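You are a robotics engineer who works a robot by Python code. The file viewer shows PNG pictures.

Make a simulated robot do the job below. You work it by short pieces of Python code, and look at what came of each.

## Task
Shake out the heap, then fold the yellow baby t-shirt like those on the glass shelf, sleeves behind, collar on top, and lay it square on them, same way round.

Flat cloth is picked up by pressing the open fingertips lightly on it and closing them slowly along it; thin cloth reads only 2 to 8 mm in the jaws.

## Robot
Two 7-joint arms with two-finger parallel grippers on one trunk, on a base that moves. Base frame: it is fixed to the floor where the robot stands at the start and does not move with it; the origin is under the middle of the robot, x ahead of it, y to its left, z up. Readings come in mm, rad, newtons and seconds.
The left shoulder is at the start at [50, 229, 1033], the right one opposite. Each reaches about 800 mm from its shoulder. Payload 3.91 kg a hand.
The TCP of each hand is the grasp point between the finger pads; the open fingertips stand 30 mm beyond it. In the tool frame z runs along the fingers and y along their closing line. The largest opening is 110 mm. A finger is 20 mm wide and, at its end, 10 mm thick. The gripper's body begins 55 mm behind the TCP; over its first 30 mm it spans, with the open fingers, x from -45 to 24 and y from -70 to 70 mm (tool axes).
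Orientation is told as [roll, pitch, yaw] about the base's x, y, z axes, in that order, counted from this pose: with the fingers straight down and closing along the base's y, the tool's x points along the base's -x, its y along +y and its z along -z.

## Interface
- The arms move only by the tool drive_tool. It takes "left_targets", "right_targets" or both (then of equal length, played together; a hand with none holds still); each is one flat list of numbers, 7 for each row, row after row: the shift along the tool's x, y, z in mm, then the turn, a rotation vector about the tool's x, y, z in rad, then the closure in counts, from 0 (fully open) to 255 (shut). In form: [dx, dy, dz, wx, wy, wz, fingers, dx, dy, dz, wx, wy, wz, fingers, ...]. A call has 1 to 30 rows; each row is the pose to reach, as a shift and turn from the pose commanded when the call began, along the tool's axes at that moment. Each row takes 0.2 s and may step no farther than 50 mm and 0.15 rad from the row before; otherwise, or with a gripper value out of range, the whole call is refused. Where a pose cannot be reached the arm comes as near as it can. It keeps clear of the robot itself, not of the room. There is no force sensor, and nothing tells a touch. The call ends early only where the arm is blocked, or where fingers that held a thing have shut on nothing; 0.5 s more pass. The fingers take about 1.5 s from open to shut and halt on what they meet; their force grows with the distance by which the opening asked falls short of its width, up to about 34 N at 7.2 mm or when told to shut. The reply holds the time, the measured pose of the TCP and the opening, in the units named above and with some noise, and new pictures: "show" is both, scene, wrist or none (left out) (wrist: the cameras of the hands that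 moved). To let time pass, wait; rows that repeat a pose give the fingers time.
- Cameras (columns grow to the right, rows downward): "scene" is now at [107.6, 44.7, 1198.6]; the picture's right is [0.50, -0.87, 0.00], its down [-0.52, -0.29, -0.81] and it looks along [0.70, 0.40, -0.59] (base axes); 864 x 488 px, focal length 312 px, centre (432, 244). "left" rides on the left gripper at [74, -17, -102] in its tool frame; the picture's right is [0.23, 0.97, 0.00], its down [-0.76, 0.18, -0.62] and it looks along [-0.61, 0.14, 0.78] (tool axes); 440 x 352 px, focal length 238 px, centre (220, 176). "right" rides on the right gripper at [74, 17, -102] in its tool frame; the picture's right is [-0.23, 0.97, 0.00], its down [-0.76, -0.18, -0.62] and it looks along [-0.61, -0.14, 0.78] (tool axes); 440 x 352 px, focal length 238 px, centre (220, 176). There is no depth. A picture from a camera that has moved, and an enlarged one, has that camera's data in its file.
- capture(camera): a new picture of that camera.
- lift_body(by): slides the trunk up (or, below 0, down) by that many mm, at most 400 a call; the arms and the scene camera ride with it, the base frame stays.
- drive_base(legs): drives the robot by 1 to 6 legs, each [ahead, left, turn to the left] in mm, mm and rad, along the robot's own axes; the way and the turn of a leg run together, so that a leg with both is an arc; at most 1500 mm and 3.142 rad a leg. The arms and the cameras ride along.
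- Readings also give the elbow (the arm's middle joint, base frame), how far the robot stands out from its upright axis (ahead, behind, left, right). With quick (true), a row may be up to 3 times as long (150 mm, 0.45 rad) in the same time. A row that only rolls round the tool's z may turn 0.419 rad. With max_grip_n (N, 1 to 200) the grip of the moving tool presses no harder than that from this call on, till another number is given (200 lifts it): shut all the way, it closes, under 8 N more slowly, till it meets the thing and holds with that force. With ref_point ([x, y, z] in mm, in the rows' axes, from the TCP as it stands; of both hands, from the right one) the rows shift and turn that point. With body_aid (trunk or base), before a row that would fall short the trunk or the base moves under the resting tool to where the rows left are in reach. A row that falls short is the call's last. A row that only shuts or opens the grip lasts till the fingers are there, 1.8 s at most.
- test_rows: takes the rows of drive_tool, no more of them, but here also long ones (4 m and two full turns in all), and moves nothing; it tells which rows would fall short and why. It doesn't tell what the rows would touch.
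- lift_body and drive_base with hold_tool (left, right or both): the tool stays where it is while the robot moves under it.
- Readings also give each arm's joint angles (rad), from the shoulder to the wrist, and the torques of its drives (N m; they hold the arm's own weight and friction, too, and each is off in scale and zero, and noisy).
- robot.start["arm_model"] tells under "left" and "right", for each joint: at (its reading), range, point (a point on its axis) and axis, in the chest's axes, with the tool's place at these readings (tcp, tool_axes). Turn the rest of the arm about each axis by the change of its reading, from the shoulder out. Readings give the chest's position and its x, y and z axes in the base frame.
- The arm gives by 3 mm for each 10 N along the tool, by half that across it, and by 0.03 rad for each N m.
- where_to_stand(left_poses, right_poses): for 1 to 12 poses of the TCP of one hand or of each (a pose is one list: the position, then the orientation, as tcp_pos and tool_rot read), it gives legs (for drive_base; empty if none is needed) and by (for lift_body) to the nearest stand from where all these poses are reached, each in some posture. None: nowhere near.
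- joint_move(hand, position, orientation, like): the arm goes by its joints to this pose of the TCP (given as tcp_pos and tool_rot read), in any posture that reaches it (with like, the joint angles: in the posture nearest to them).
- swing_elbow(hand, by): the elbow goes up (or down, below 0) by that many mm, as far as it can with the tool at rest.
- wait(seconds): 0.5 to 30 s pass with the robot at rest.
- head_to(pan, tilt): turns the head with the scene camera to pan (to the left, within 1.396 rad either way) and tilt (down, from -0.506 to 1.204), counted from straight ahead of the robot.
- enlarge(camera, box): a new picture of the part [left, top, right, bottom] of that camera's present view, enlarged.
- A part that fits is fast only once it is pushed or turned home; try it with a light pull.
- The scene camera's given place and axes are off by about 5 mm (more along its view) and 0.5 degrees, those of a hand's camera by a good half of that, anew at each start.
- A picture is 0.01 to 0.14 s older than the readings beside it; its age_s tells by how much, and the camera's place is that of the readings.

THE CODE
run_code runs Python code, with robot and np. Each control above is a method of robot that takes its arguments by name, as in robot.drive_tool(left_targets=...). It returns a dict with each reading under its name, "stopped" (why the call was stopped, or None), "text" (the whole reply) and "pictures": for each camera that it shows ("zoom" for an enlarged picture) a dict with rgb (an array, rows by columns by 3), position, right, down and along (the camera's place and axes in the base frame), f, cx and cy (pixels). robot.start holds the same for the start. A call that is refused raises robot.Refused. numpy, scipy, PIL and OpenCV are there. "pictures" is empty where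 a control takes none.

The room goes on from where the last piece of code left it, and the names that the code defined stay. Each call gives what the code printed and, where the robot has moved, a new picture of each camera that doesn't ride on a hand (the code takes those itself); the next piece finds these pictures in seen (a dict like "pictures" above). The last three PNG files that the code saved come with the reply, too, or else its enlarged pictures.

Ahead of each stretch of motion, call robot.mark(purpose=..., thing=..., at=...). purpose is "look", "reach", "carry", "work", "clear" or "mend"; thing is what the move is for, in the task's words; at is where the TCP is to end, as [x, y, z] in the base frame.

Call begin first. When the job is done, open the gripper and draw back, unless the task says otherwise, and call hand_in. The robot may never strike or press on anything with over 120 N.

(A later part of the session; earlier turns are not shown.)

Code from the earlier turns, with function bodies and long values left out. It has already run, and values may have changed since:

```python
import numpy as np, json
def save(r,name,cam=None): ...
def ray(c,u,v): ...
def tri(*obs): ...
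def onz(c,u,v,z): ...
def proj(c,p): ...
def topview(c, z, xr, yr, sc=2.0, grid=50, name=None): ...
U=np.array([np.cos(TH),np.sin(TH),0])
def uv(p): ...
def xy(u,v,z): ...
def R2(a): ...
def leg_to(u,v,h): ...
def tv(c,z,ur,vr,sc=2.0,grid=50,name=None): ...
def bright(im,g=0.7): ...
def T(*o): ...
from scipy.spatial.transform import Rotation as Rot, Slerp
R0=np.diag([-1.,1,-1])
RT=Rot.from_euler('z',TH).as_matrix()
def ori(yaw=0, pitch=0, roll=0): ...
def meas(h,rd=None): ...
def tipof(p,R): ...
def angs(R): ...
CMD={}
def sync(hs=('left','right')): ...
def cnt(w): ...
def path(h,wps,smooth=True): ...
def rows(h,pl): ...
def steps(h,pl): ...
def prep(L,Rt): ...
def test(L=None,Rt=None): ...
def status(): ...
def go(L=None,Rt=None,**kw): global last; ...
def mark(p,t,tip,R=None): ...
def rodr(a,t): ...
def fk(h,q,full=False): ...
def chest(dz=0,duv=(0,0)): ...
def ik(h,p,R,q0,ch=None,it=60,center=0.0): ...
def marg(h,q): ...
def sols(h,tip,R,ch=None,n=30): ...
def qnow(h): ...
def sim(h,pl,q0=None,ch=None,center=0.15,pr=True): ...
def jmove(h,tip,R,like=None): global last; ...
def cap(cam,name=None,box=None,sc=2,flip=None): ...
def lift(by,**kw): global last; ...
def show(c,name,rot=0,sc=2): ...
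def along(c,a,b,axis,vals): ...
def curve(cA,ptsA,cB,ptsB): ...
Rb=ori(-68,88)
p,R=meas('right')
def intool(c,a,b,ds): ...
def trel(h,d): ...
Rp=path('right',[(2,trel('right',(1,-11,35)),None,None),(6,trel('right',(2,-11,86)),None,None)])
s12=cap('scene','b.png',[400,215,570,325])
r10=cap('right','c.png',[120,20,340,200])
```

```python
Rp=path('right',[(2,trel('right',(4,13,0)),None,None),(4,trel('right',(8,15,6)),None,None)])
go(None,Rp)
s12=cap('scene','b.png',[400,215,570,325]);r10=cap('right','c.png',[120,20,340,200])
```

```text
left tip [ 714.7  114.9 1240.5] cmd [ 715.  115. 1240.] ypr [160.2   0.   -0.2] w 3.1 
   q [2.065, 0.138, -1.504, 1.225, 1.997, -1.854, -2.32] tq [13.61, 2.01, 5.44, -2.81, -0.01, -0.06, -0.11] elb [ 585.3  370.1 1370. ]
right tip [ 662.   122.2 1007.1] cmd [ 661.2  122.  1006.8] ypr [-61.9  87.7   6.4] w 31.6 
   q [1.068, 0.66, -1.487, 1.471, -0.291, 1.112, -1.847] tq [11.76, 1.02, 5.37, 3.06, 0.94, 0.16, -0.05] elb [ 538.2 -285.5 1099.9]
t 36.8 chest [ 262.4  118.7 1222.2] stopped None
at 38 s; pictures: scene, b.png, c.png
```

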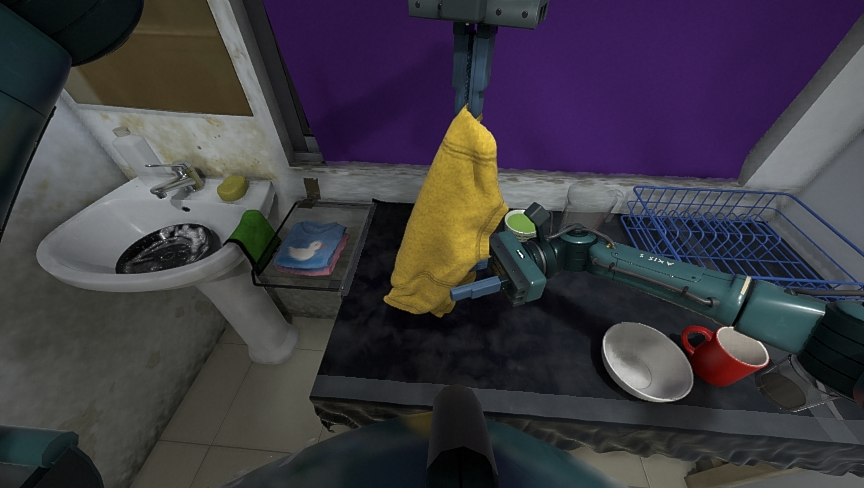

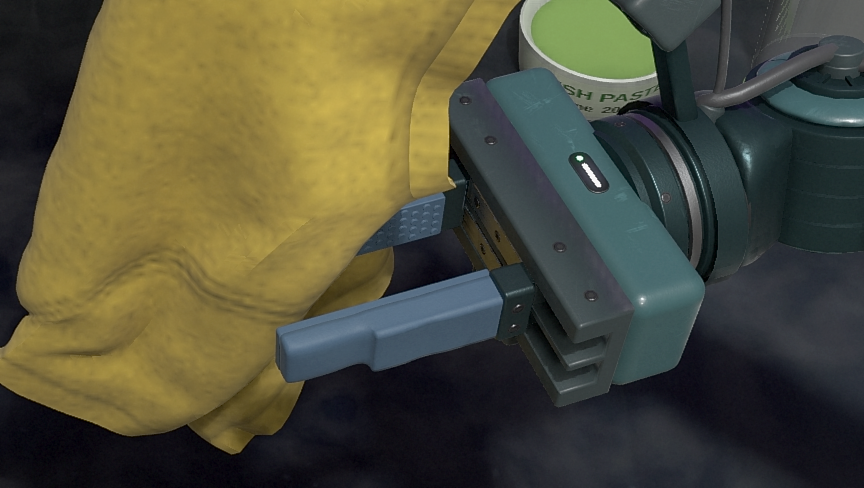

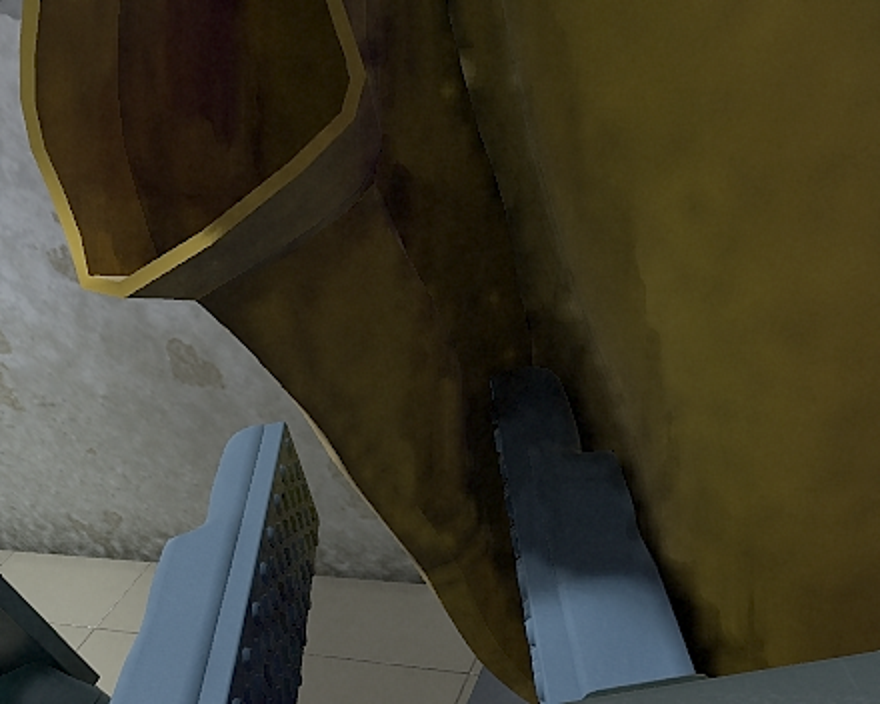

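```python
go(None,path('right',[(4,trel('right',(0,-2,2)),None,0),(6,None,None,0)],smooth=False))
r10=cap('right','c.png',[120,20,340,200])
tl=tipof(*CMD['left']);tr=tipof(*CMD['right']);d0=tl-tr;m0=(tl+tr)/2
d1=np.array([0,222.,0]);m1=np.array([740,130,1180.]);N=20
ax=np.cross(d0,d1);ang=np.arccos(d0@d1/np.linalg.norm(d0)/np.linalg.norm(d1));ax/=np.linalg.norm(ax)
SL=Slerp([0,1],Rot.from_matrix([CMD['left'][1],ori(-90)]));SR=Slerp([0,1],Rot.from_matrix([CMD['right'][1],ori(-90,0)]))
wl=[];wr=[]
for i in range(1,N+1):
    t=i/N;t=0.6*t+0.4*(3*t*t-2*t**3)
    d=rodr(ax,ang*t)@d0/np.linalg.norm(d0)*(np.linalg.norm(d0)*(1-t)+222*t-35*np.sin(np.pi*t));m=m0*(1-t)+m1*t
    wl.append((i,m+d/2,SL(t).as_matrix(),None));wr.append((i,m-d/2,SR(t).as_matrix(),None))
Lp=path('left',wl);Rp=path('right',wr);test(Lp,Rp);sim('left',Lp);sim('right',Rp)
```

```text
left tip [ 714.6  114.9 1240.5] cmd [ 715.  115. 1240.] ypr [160.2   0.   -0.2] w 3.1 
   q [2.065, 0.138, -1.504, 1.225, 1.997, -1.854, -2.32] tq [13.78, 1.94, 5.46, -2.91, -0.02, -0.06, -0.12] elb [ 585.3  370.1 1370. ]
right tip [ 660.   122.9 1006.8] cmd [ 658.6  123.1 1006.7] ypr [-61.6  87.7   6.6] w 2.3 
   q [1.066, 0.661, -1.487, 1.48, -0.293, 1.105, -1.847] tq [11.5, 0.0, 5.36, 2.62, 0.98, 0.21, -0.12] elb [ 537.3 -285.1 1099.9]
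t 40.8 chest [ 262.4  118.7 1222.2] stopped None
{'left': (np.float64(8.8), 0.115), 'right': (np.float64(13.5), 0.094)}
every row is in reach
left end q [ 2.19  0.48 -1.9   1.49  2.11 -1.6  -0.63] maxerr 0.0 min margin 0.21 elb [ 548.8  472.4 1381. ]
right end q [ 2.15  0.42 -1.85  1.46 -1.05  1.61 -0.59] maxerr 0.0 min margin 0.39 elb [ 558.1 -219.4 1377.4]
at 42 s; pictures: scene, c.png
```

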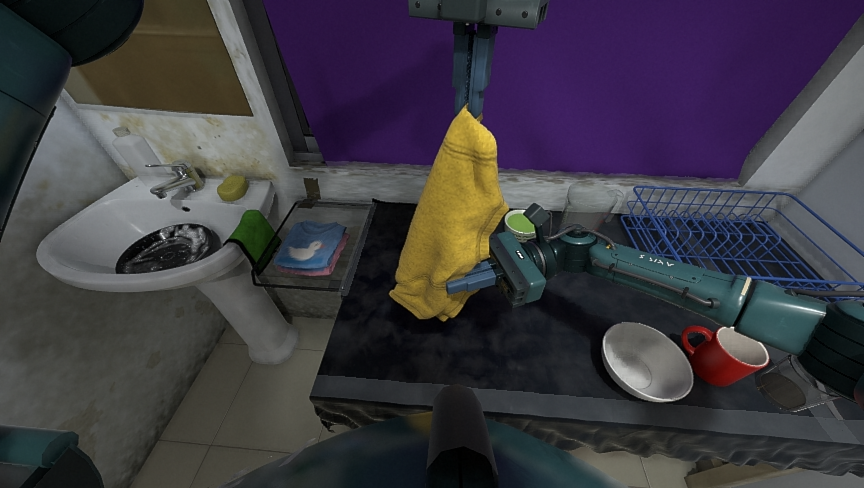

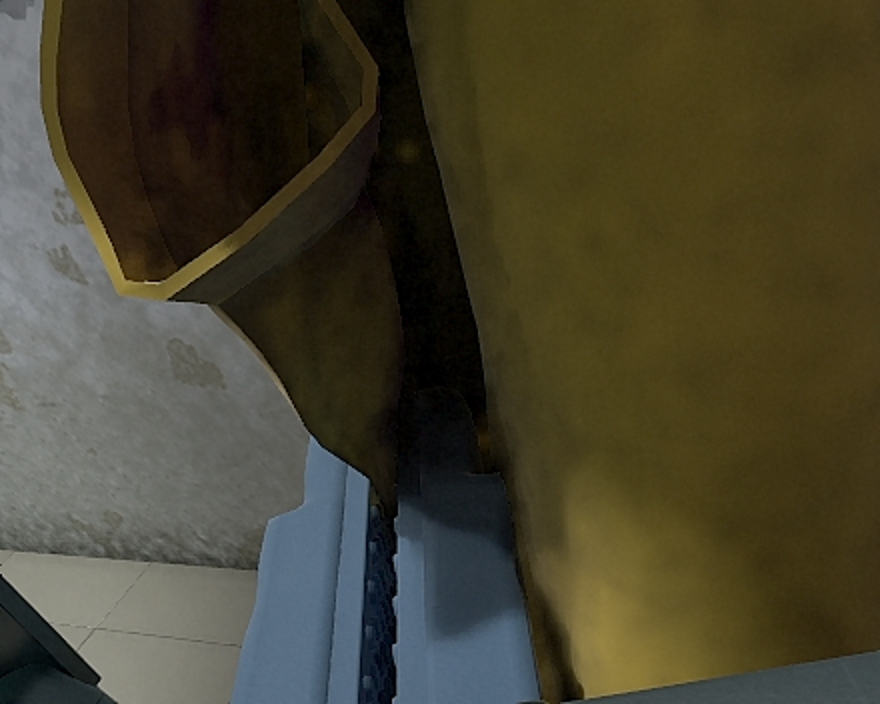

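```python
mark('work','yellow baby t-shirt, spread it by the shoulders',(740,19,1180))
go(Lp,Rp)
s13=cap('scene','a.png',[300,110,640,320]);r10=cap('right','b.png');l10=cap('left','c.png')
```

```text
left tip [ 739.5  241.5 1181.5] cmd [ 740.  241. 1180.] ypr [-90.1   0.2  -0.1] w 3.1 
   q [2.183, 0.476, -1.89, 1.491, 2.107, -1.609, -0.634] tq [12.94, -0.63, 5.54, -3.91, -0.01, -0.18, -0.05] elb [ 549.1  472.2 1380.9]
right tip [ 740.2   19.  1180.7] cmd [ 740.   19. 1180.] ypr [-90.1  -0.1   0.3] w 2.3 
   q [2.231, 0.394, -1.962, 1.464, -0.969, 1.546, -0.632] tq [11.41, 0.18, 4.47, -3.27, -0.03, -0.13, -0.04] elb [ 548.5 -212.8 1395.8]
t 46.1 chest [ 262.5  118.6 1222.3] stopped None
at 47 s; pictures: scene, a.png, b.png, c.png
```

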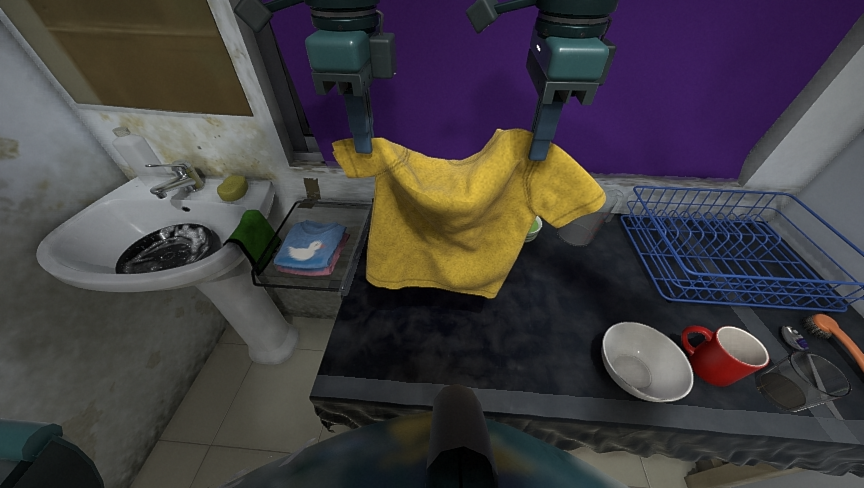

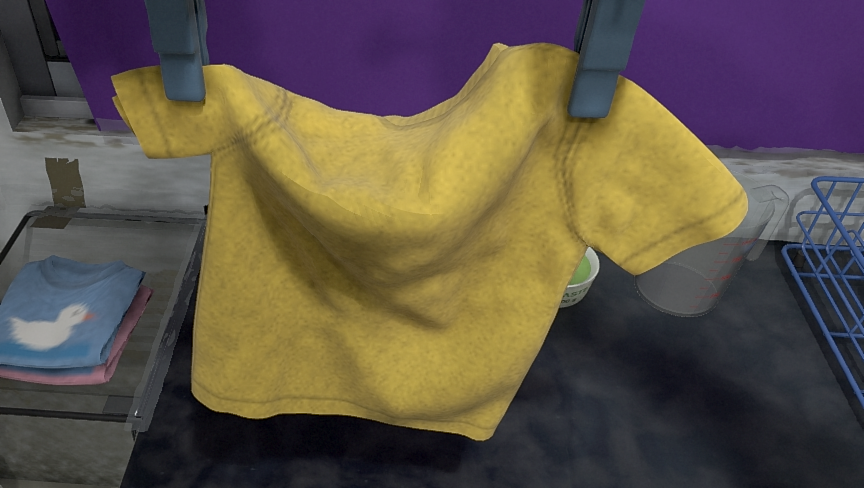

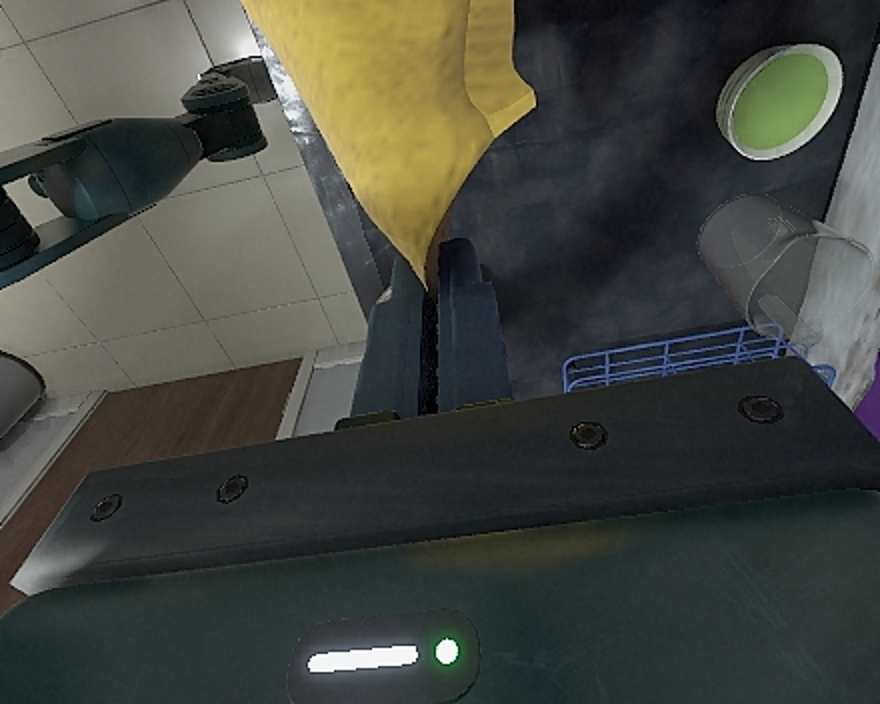

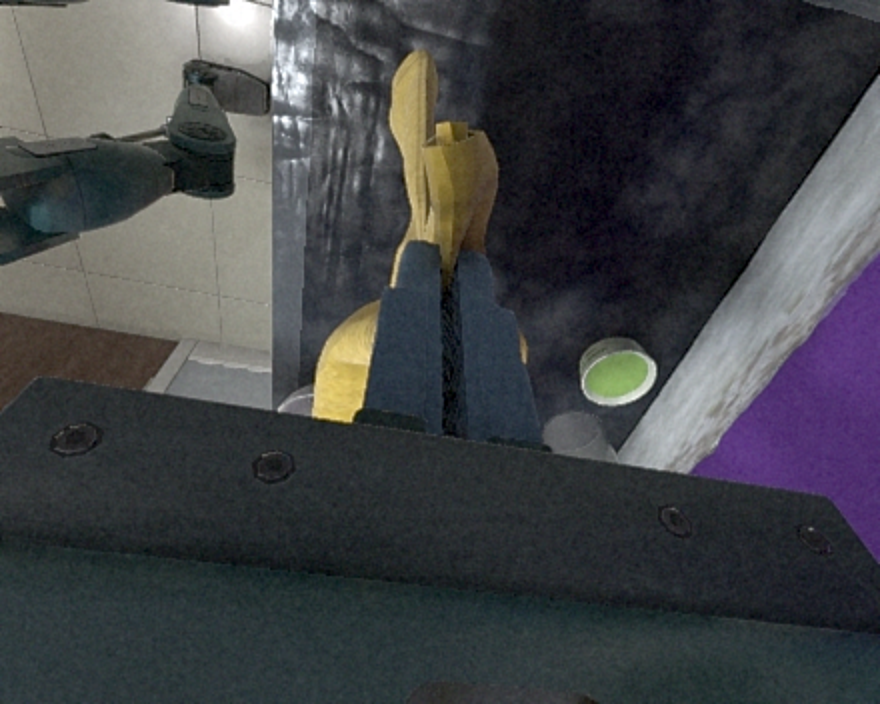

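```python
def onu(c,a,b,u_): return along(c,a,b,U,[u_])[0]
for n,(a,b) in dict(hemL=(193,402),hemR=(490,439),pitL=(212,153),pitR=(587,245),seamL=(290,88),seamR=(575,52),slR1=(748,200),slR2=(637,274),slL1=(112,77),slL2=(148,157),colR=(500,44),colL=(385,116)).items(): print(n,onu(s13,a,b,740),onu(s13,a,b,715))
```

```text
hemL [740.  280.9 897.5] [715.  270.3 930.3]
hemR [740.   32.7 873.5] [715.   39.  907.9]
pitL [ 740.   233.6 1139.4] [ 715.   226.2 1155.6]
pitR [ 740.     1.9 1084.5] [ 715.    10.4 1104.5]
seamL [ 740.   184.7 1183.1] [ 715.   180.7 1196.3]
seamR [ 740.    36.9 1209.2] [ 715.    43.  1220.6]
slR1 [ 740.   -81.3 1124. ] [ 715.   -67.1 1141.2]
slR2 [ 740.   -34.9 1062.8] [ 715.   -23.9 1084.3]
slL1 [ 740.   283.7 1185.4] [ 715.   272.8 1198.5]
slL2 [ 740.   273.2 1134.6] [ 715.   263.1 1151.1]
colR [ 740.    75.2 1211.9] [ 715.    78.7 1223.2]
colL [ 740.   132.2 1168.5] [ 715.   131.7 1182.7]
at 47 s; pictures: none, as the robot has not moved
```

```python
bl=np.array([740,252,1160.]);br=np.array([740,8,1188.])
seq=[(3,(0,0,0)),(4,(-15,0,40)),(5,(15,0,-45)),(6,(15,0,-45)),(7,(-15,0,45)),(8,(15,0,-45)),(9,(15,0,-45)),(10,(-15,0,45)),(11,(10,0,-35)),(12,(5,0,-20)),(14,(0,0,0))]
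Lp=path('left',[(t,bl+d,None,None) for t,d in seq],smooth=False);Rp=path('right',[(t,br+d,None,None) for t,d in seq],smooth=False)
test(Lp,Rp)
mark('work','yellow baby t-shirt, shake it out',bl)
go(Lp,Rp,quick=True)
s13=cap('scene','a.png',[300,110,640,320]);r10=cap('right','b.png');l10=cap('left','c.png')
```

```text
{'left': (np.float64(94.9), 0.0), 'right': (np.float64(94.9), 0.0)}
every row is in reach
left tip [ 739.4  251.9 1160.6] cmd [ 740.  252. 1160.] ypr [-90.2   0.3  -0.2] w 3.1 
   q [2.164, 0.513, -1.913, 1.541, 2.08, -1.571, -0.634] tq [13.56, -0.02, 5.81, -3.21, 0.01, -0.18, 0.04] elb [ 549.   482.8 1373.2]
right tip [ 740.     8.6 1188.8] cmd [ 740.    8. 1188.] ypr [-90.1   0.    0.3] w 2.3 
   q [2.243, 0.421, -1.958, 1.464, -0.967, 1.569, -0.649] tq [12.2, -0.33, 4.8, -3.29, 0.08, -0.05, -0.02] elb [ 543.5 -220.6 1397. ]
t 51.0 chest [ 262.5  118.7 1222.2] stopped None
at 52 s; pictures: scene, a.png, b.png, c.png
```

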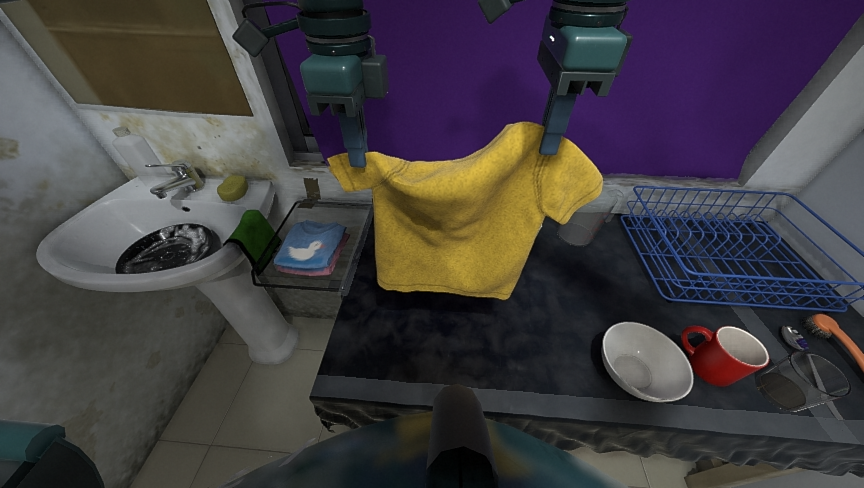

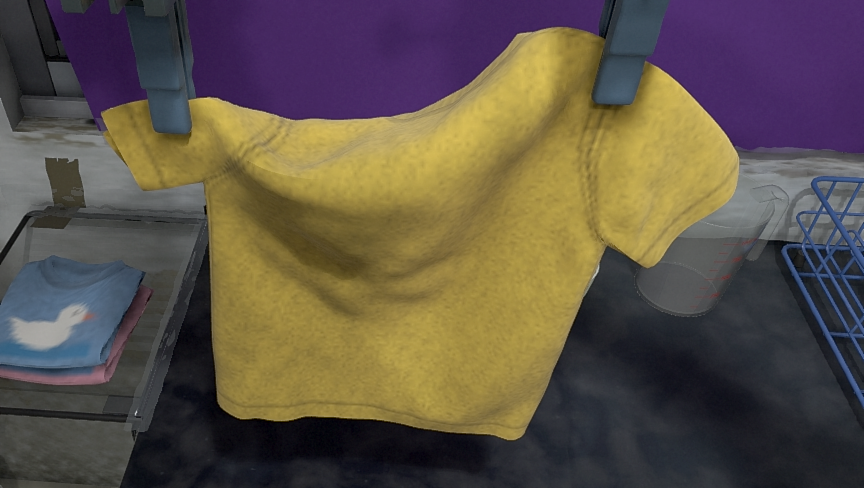

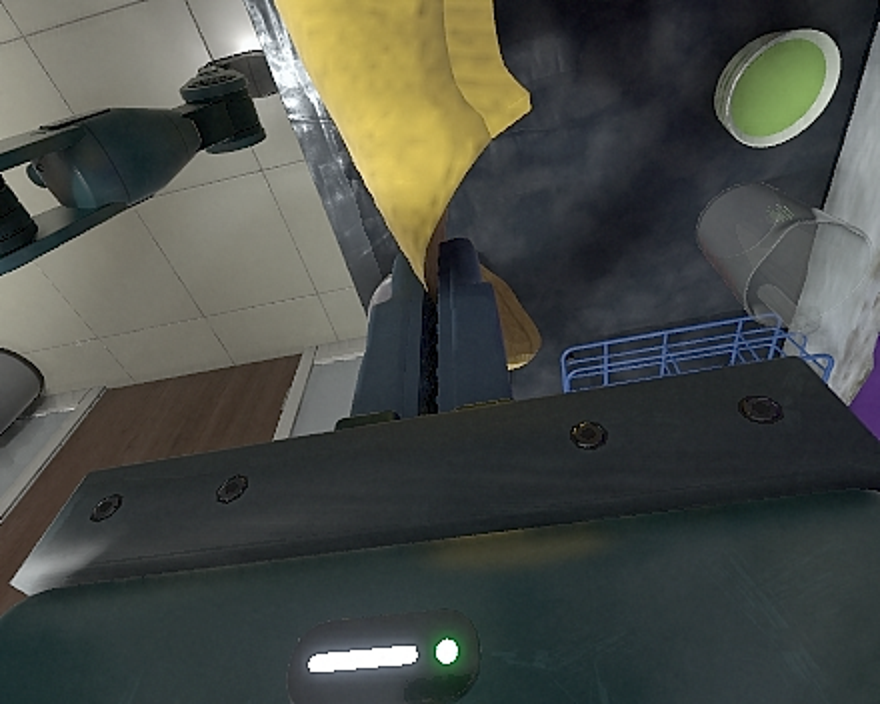

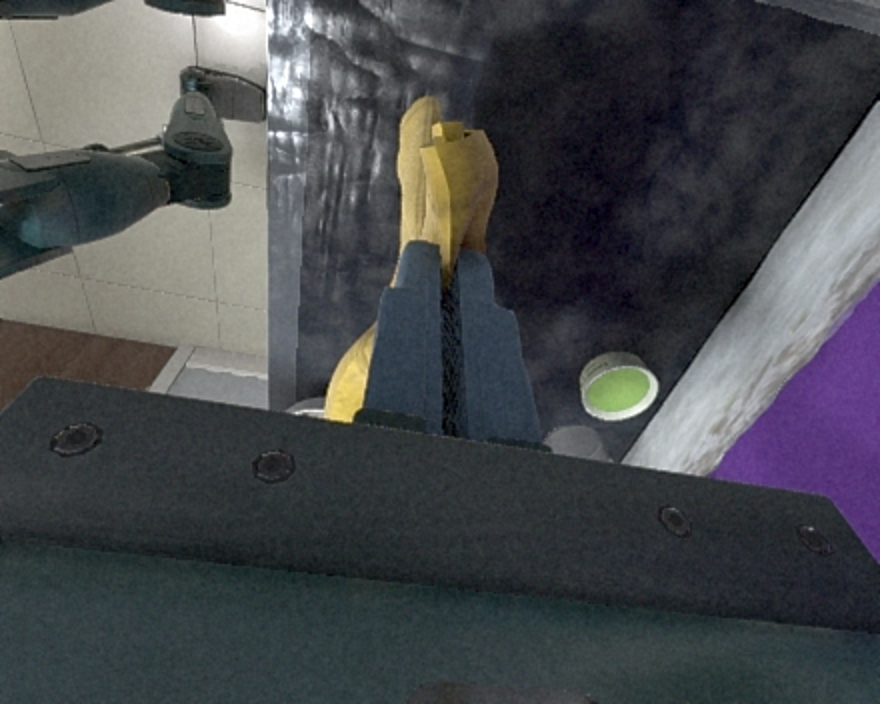

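```python
def ol(yaw=0,lu=0,lv=0): return RT@Rot.from_euler('y',-lu,degrees=True).as_matrix()@Rot.from_euler('x',lv,degrees=True).as_matrix()@Rot.from_euler('z',yaw,degrees=True).as_matrix()@R0
for n,(a,b) in dict(hemL=(219,408),hemR=(520,438),pitL=(205,182),pitR=(607,247)).items(): print(n,onu(s13,a,b,730))
ch=chest(-160)
for h,tip in (('left',(913,232,815)),('right',(945,-12,815)),('left',(905,232,770)),('right',(937,-12,770))):
    for lu in (10,20):
        R=ol(-90,lu);q,e,el=ik(h,xy(*tip)-30*R[:,2],R,qnow(h),ch,100,0.2);print(h,tip,lu,q.round(2),round(e,1),uv(el))
Lp=path('left',[(2,(722,250,1160),None,None),(7,(580,234,1160),None,None),(9,(562,232,1160),None,None)])
Rp=path('right',[(2,(722,6,1188),None,None),(7,(580,-10,1190),None,None),(9,(562,-12,1190),None,None)])
test(Lp,Rp);sim('left',Lp);sim('right',Rp)
```

```text
hemL [730.  255.9 904.8]
hemR [730.   11.6 891.2]
pitL [ 730.   237.3 1125.4]
pitR [ 730.    -7.1 1091.6]
left (913, 232, 815) 10 [ 1.56  0.2  -1.69  0.83  1.54 -1.34 -0.93] 0.0 [ 620.6  390.6 1057.7]
left (913, 232, 815) 20 [ 1.56  0.33 -1.69  1.11  1.35 -1.21 -0.72] 0.0 [ 612.7  428.7 1055.7]
right (945, -12, 815) 10 [ 1.55  0.05 -1.69  0.45 -1.54  1.34 -1.17] 0.0 [ 622.6 -108.2 1052. ]
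right (945, -12, 815) 20 [ 1.56  0.26 -1.71  0.89 -1.71  1.17 -0.89] 0.0 [ 616.7 -171.  1055.5]
left (905, 232, 770) 10 [ 1.48  0.22 -1.68  0.86  1.48 -1.28 -0.9 ] 0.0 [ 618.4  395.4 1032.5]
left (905, 232, 770) 20 [ 1.47  0.34 -1.68  1.13  1.27 -1.16 -0.69] 0.0 [ 610.4  430.9 1029.2]
right (937, -12, 770) 10 [ 1.47  0.09 -1.69  0.52 -1.59  1.27 -1.12] 0.0 [ 620.9 -118.7 1029.4]
right (937, -12, 770) 20 [ 1.48  0.27 -1.71  0.92 -1.77  1.11 -0.85] 0.0 [ 614.5 -174.3 1031.2]
{'left': (np.float64(36.2), 0.0), 'right': (np.float64(36.2), 0.0)}
every row is in reach
left end q [ 2.26  0.69 -1.71  2.18  2.18 -1.53 -0.12] maxerr 0.0 min margin 0.33 elb [ 509.4  528.1 1381.3]
right end q [ 2.37  0.73 -1.75  2.14 -0.87  1.58 -0.21] maxerr 0.0 min margin 0.37 elb [ 484.1 -302.1 1395.8]
at 52 s; pictures: scene
```

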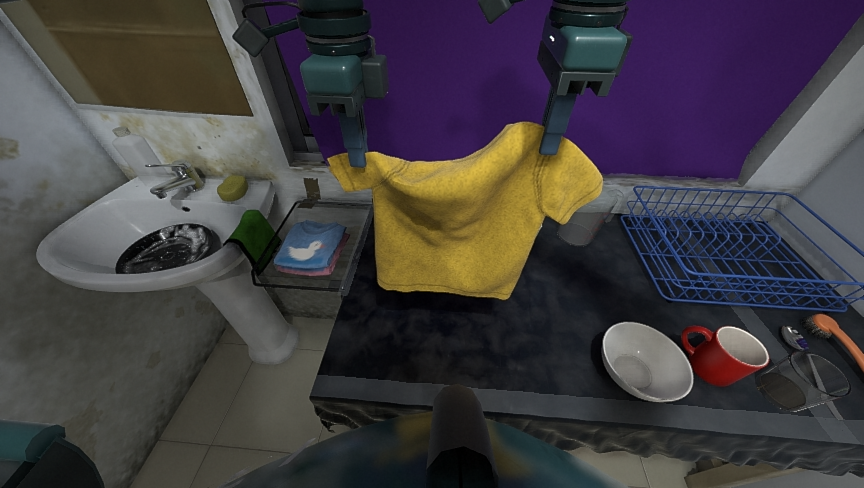

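```python
mark('work','yellow baby t-shirt, lay it flat face down',(562,232,1010))
go(Lp,Rp)
lift(-155)
```

```text
left tip [ 560.6  232.1 1161.6] cmd [ 562.  232. 1160.] ypr [-89.9  -0.1  -0.2] w 3.1 
   q [2.37, 0.67, -1.819, 2.185, 2.234, -1.459, -0.169] tq [9.47, -1.43, 4.2, -3.96, 0.04, -0.02, 0.03] elb [ 494.3  524.4 1403.1]
right tip [ 561.9  -11.5 1190.2] cmd [ 562.  -12. 1190.] ypr [-90.3   0.    0.2] w 2.3 
   q [2.498, 0.703, -1.881, 2.147, -0.824, 1.497, -0.265] tq [6.78, -2.37, 3.82, -3.99, 0.09, -0.03, -0.02] elb [ 466.3 -297.2 1419.2]
t 54.9 chest [ 262.6  119.  1223.3] stopped None
left tip [ 560.5  231.4 1006.5] cmd [ 560.5  231.4 1006.5] ypr [-89.9  -0.1  -0.2] w 3.1 
   q [2.381, 0.667, -1.829, 2.185, 2.239, -1.452, -0.175] tq [8.56, -1.01, 4.19, -3.93, -0.1, -0.01, 0.04] elb [ 493.3  523.5 1250. ]
right tip [ 561.   -11.1 1035.8] cmd [ 561.   -11.1 1035.8] ypr [-90.3   0.    0.2] w 2.3 
   q [2.501, 0.702, -1.883, 2.145, -0.822, 1.497, -0.265] tq [6.64, -1.5, 3.27, -3.92, -0.08, -0.1, 0.01] elb [ 465.3 -295.8 1263.9]
t 57.7 chest [ 262.3  118.7 1068.3] stopped None
at 58 s; pictures: scene
```

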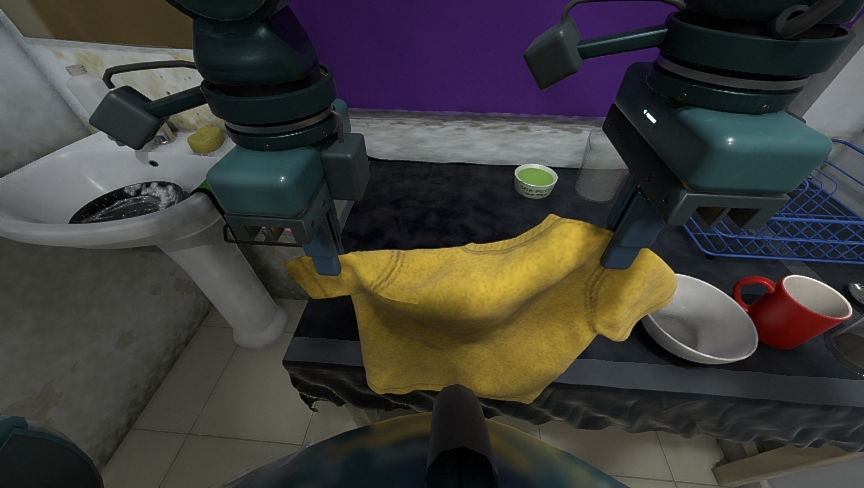

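```python
Lp=path('left',[(5,(635,232,955),ol(-90,3),None),(12,(765,232,868),ol(-90,9),None),(18,(865,232,822),ol(-90,14),None),(21,(892,232,812),ol(-90,15),None)])
Rp=path('right',[(5,(644,-12,985),ol(-90,3),None),(12,(791,-12,886),ol(-90,10),None),(18,(897,-12,830),ol(-90,16),None),(21,(925,-12,818),ol(-90,17),None)])
test(Lp,Rp);sim('left',Lp);sim('right',Rp)
mark('work','yellow baby t-shirt, lay it flat face down',(892,232,770),ol(-90,15))
go(Lp,Rp)
s14=cap('scene','a.png',[300,170,620,370]);r10=cap('right','b.png');l10=cap('left','c.png')
```

```text
{'left': (np.float64(23.2), 0.015), 'right': (np.float64(26.6), 0.017)}
every row is in reach
left end q [ 1.59  0.33 -1.76  1.13  1.47 -1.24 -0.73] maxerr 0.0 min margin 0.35 elb [ 612.5  429.3 1069.3]
right end q [ 1.59  0.29 -1.77  0.97 -1.64  1.2  -0.85] maxerr 0.0 min margin 0.39 elb [ 614.6 -180.  1069.6]
left tip [892.3 233.2 812.4] cmd [892. 232. 812.] ypr [-90.2   0.5  14.9] w 3.1 
   q [1.749, 0.274, -2.072, 1.126, 1.73, -1.072, -0.74] tq [16.4, -0.15, 5.33, -3.07, -0.23, 0.11, -0.04] elb [ 612.6  413.7 1113. ]
right tip [925.9 -11.6 817.5] cmd [925. -12. 818.] ypr [-89.8  -0.4  17.1] w 2.3 
   q [1.728, 0.232, -2.086, 0.96, -1.361, 1.047, -0.869] tq [14.97, 0.32, 3.6, -2.43, -0.32, -0.38, -0.04] elb [ 615.3 -164.6 1105.9]
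t 64.1 chest [ 262.3  118.7 1068.2] stopped None
at 64 s; pictures: scene, a.png, b.png, c.png
```

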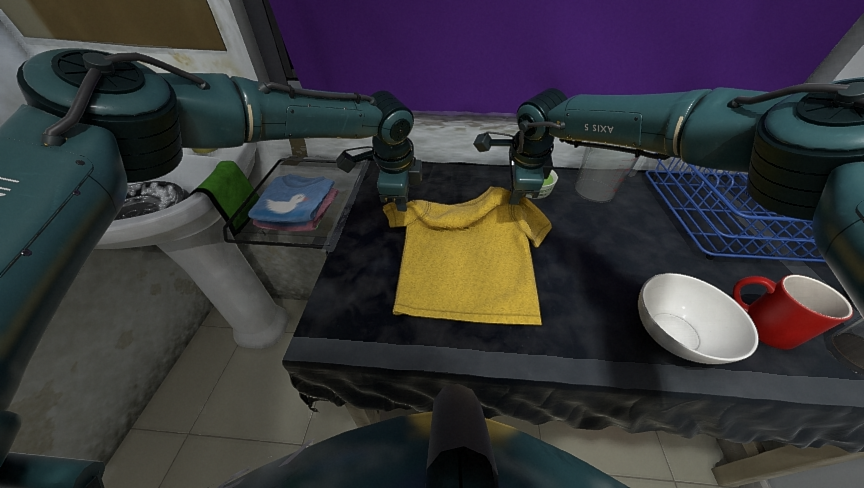

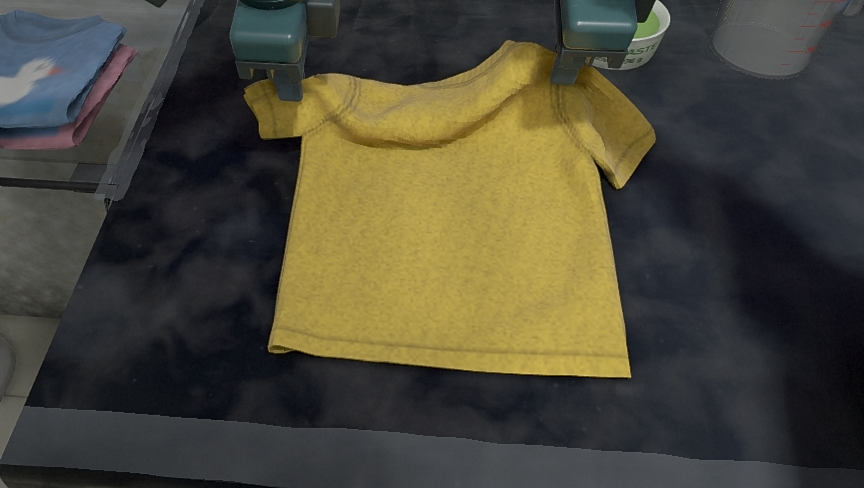

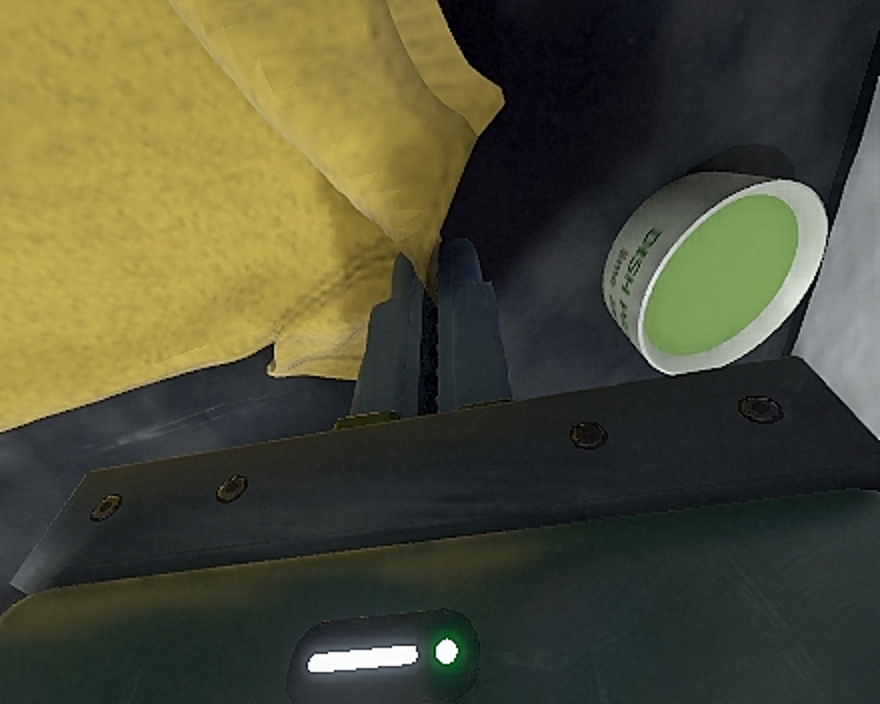

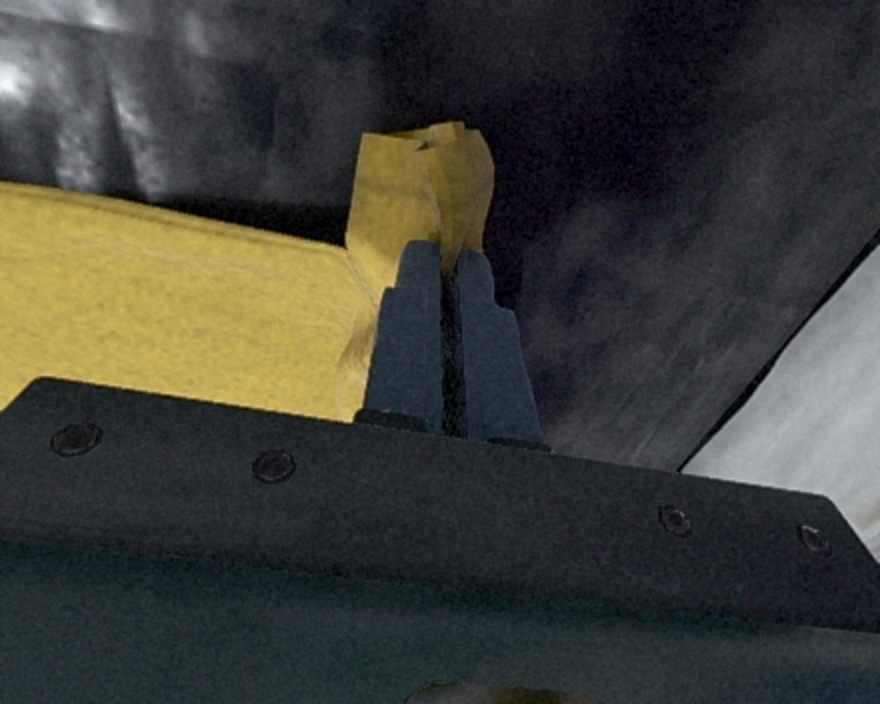

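```python
_=tv(s14,761,(580,1050),(-150,400),1.8,50,'b.png')
Lp=path('left',[(3,(896,242,803),None,None),(6,(899,246,790),None,None)])
Rp=path('right',[(3,(928,-16,806),None,None),(6,(930,-17,792),None,None)])
go(Lp,Rp)
s14=cap('scene','a.png',[350,170,590,300])
```

```text
left tip [899.  247.3 790.7] cmd [899. 246. 790.] ypr [-90.2   0.5  14.9] w 3.1 
   q [1.7, 0.284, -2.072, 1.084, 1.712, -1.044, -0.78] tq [16.5, 0.71, 5.23, -2.91, -0.26, 0.16, -0.08] elb [ 613.8  417.8 1098.1]
right tip [931.2 -16.8 791.9] cmd [930. -17. 792.] ypr [-89.8  -0.4  17.1] w 2.3 
   q [1.67, 0.218, -2.089, 0.902, -1.372, 1.014, -0.897] tq [15.18, -0.72, 4.16, -2.57, -0.1, -0.25, -0.09] elb [ 617.4 -161.  1089.1]
t 65.9 chest [ 262.3  118.7 1068.2] stopped None
at 66 s; pictures: scene, b.png, a.png
```

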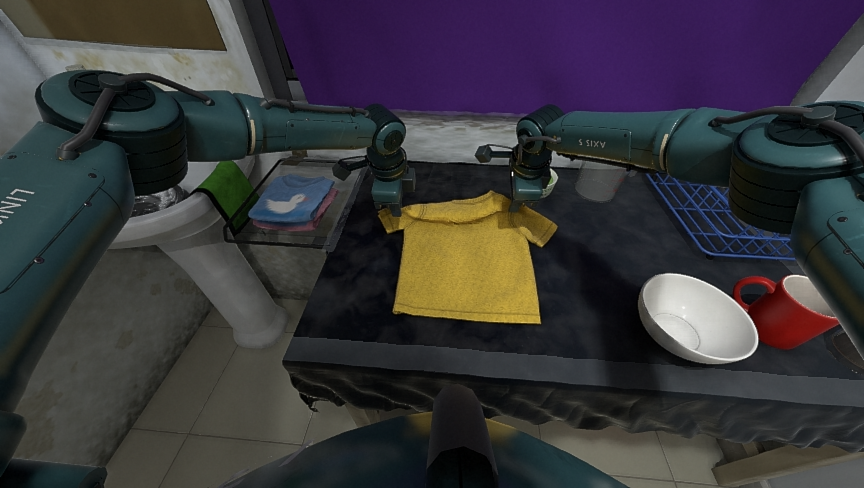

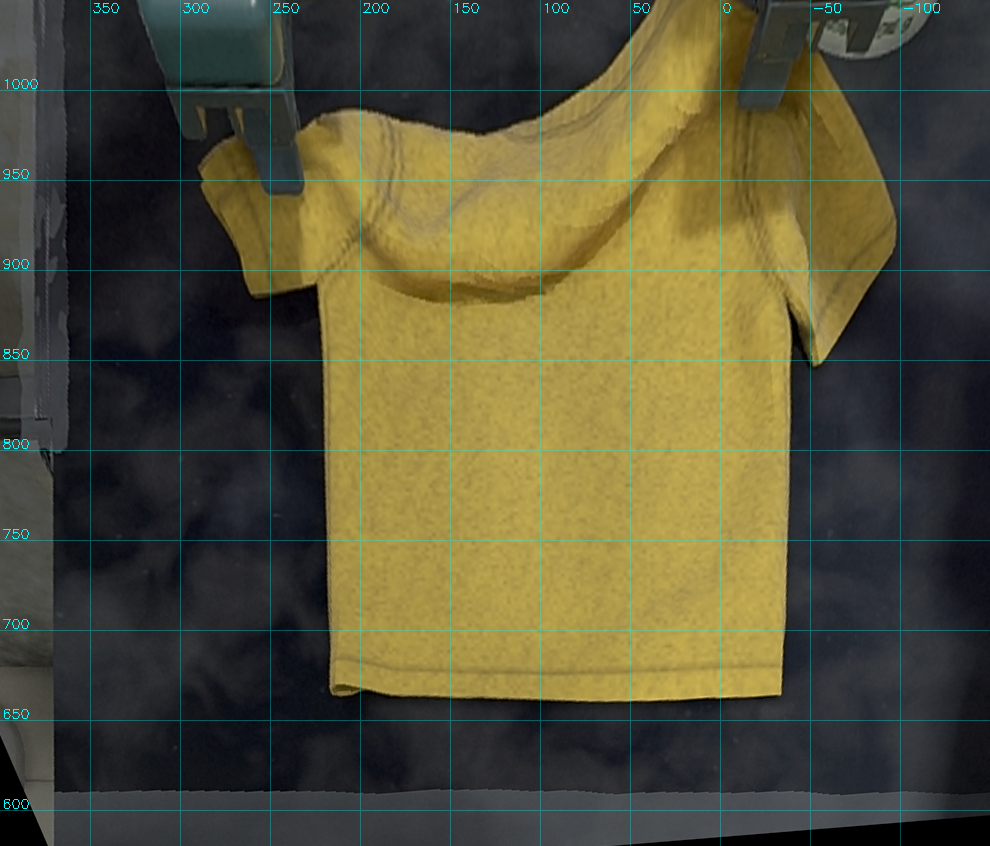

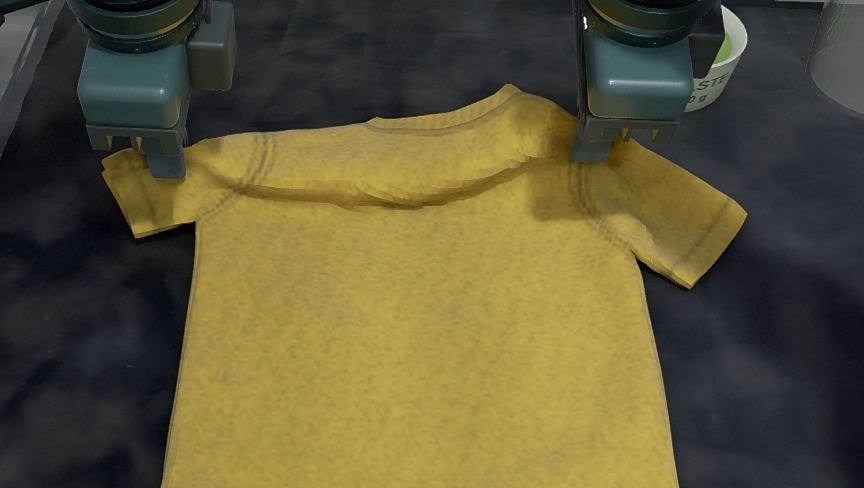

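```python
Lp=path('left',[(2,(901,254,785),None,None),(5,(903,256,776),None,None)])
Rp=path('right',[(2,(932,-20,786),None,None),(5,(933,-21,777),None,None)])
go(Lp,Rp)
s14=cap('scene','a.png',[350,170,590,300]);r10=cap('right','b.png');l10=cap('left','c.png')
```

```text
left tip [903.2 257.1 776.4] cmd [903. 256. 776.] ypr [-90.2   0.5  14.9] w 3.1 
   q [1.665, 0.291, -2.07, 1.054, 1.702, -1.025, -0.808] tq [17.23, 0.12, 4.88, -2.69, -0.25, 0.06, -0.04] elb [ 614.4  419.5 1087. ]
right tip [933.9 -20.6 776.9] cmd [933. -21. 777.] ypr [-89.8  -0.4  17.1] w 2.3 
   q [1.635, 0.209, -2.089, 0.867, -1.375, 0.997, -0.918] tq [15.39, 0.34, 3.21, -2.12, -0.3, -0.36, -0.03] elb [ 619.1 -158.5 1078. ]
t 67.7 chest [ 262.2  118.8 1068.2] stopped None
at 68 s; pictures: scene, a.png, b.png, c.png
```

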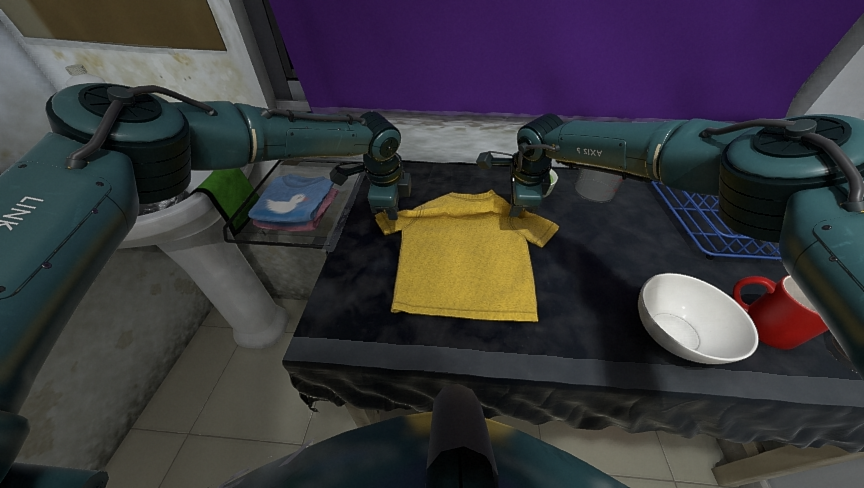

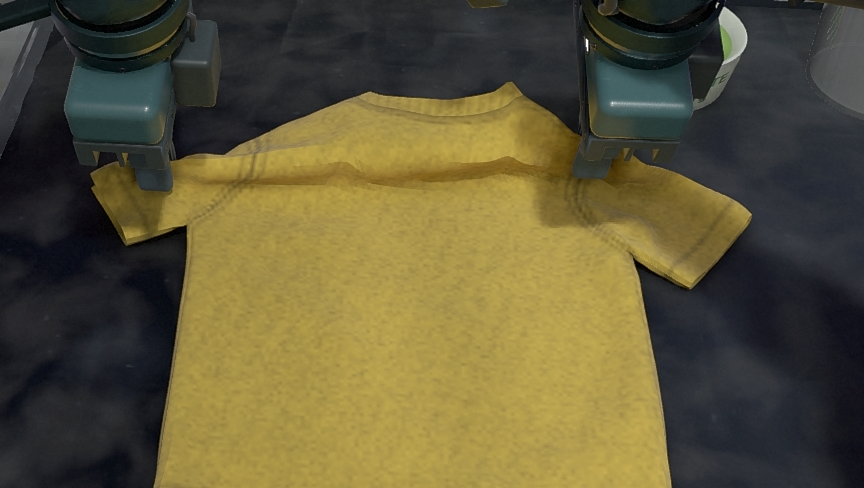

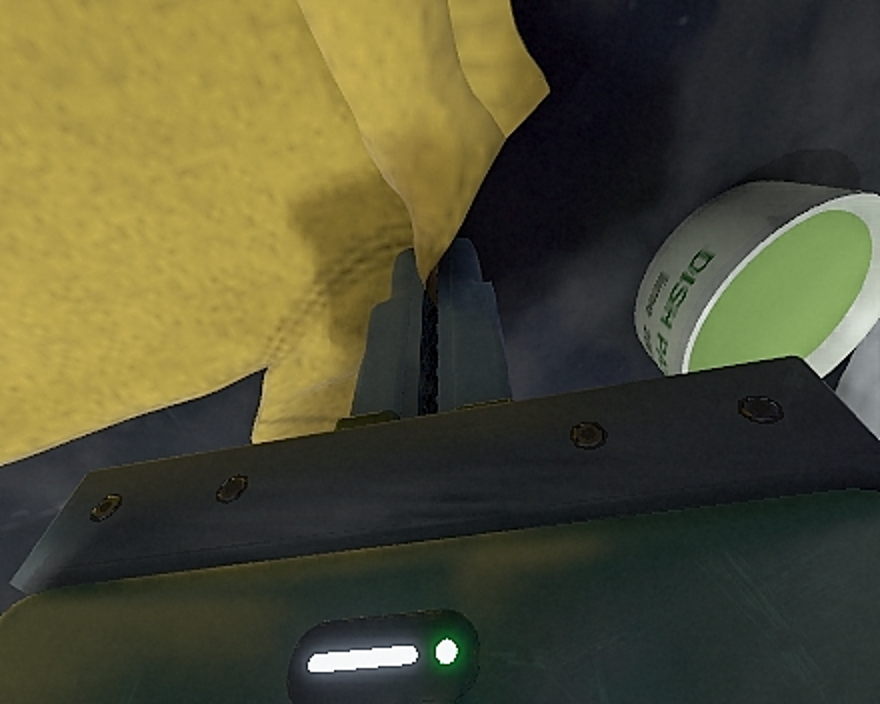

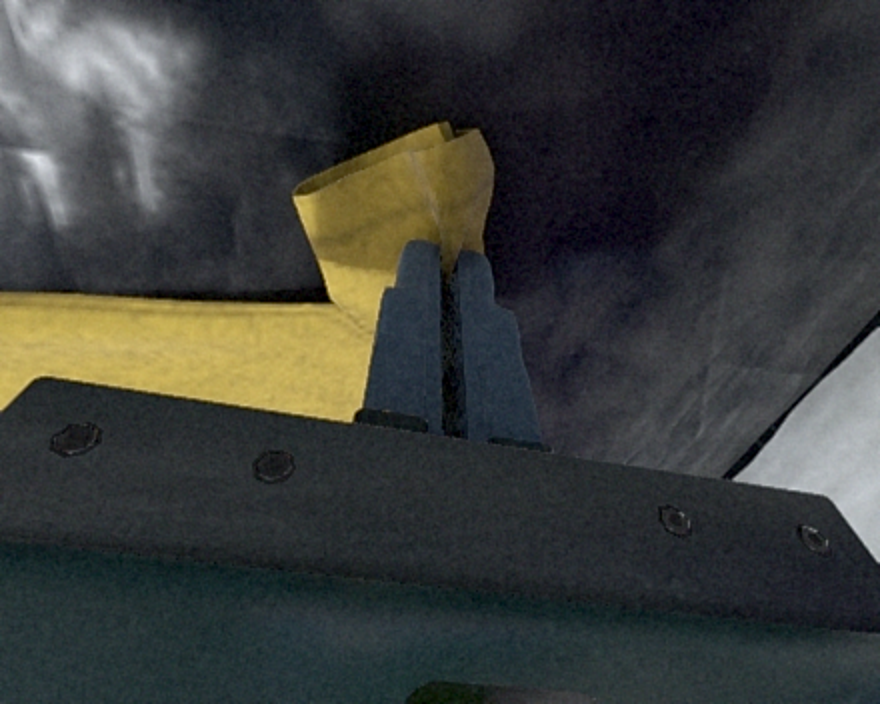

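```python
mark('clear','yellow baby t-shirt, laid flat',(890,275,860),ol(-90,15))
Lp=path('left',[(1,(905,255,773),None,0),(4,(922,255,774),None,40),(5,(924,255,780),None,44),(9,(900,285,865),ol(-70,15),44)],smooth=False)
Rp=path('right',[(1,(936,-20,773),None,0),(4,(950,-20,774),None,40),(5,(952,-20,780),None,44),(9,(915,-50,865),ol(-70,15),44)],smooth=False)
test(Lp,Rp);go(Lp,Rp)
s15=cap('scene','a.png',[330,170,610,335]);_=tv(s15,762,(600,1050),(-150,400),2,50,'b.png')
```

```text
{'left': (np.float64(23.3), 0.087), 'right': (np.float64(24.3), 0.088)}
every row is in reach
left tip [900.  285.7 865.3] cmd [900. 285. 865.] ypr [-70.8  -5.2  14.4] w 44.1 
   q [1.838, 0.398, -2.046, 1.157, 1.775, -1.14, -0.508] tq [15.99, -0.77, 5.46, -3.14, -0.15, 0.1, -0.12] elb [ 597.4  450.6 1137. ]
right tip [915.5 -49.8 865. ] cmd [915. -50. 865.] ypr [-70.2  -5.3  14. ] w 43.7 
   q [1.819, 0.342, -2.056, 1.033, -1.318, 1.148, -1.288] tq [15.19, -0.32, 4.87, -2.36, 0.05, -0.13, -0.08] elb [ 602.9 -197.7 1132. ]
t 70.7 chest [ 262.4  118.7 1068.6] stopped None
at 71 s; pictures: scene, a.png, b.png
```

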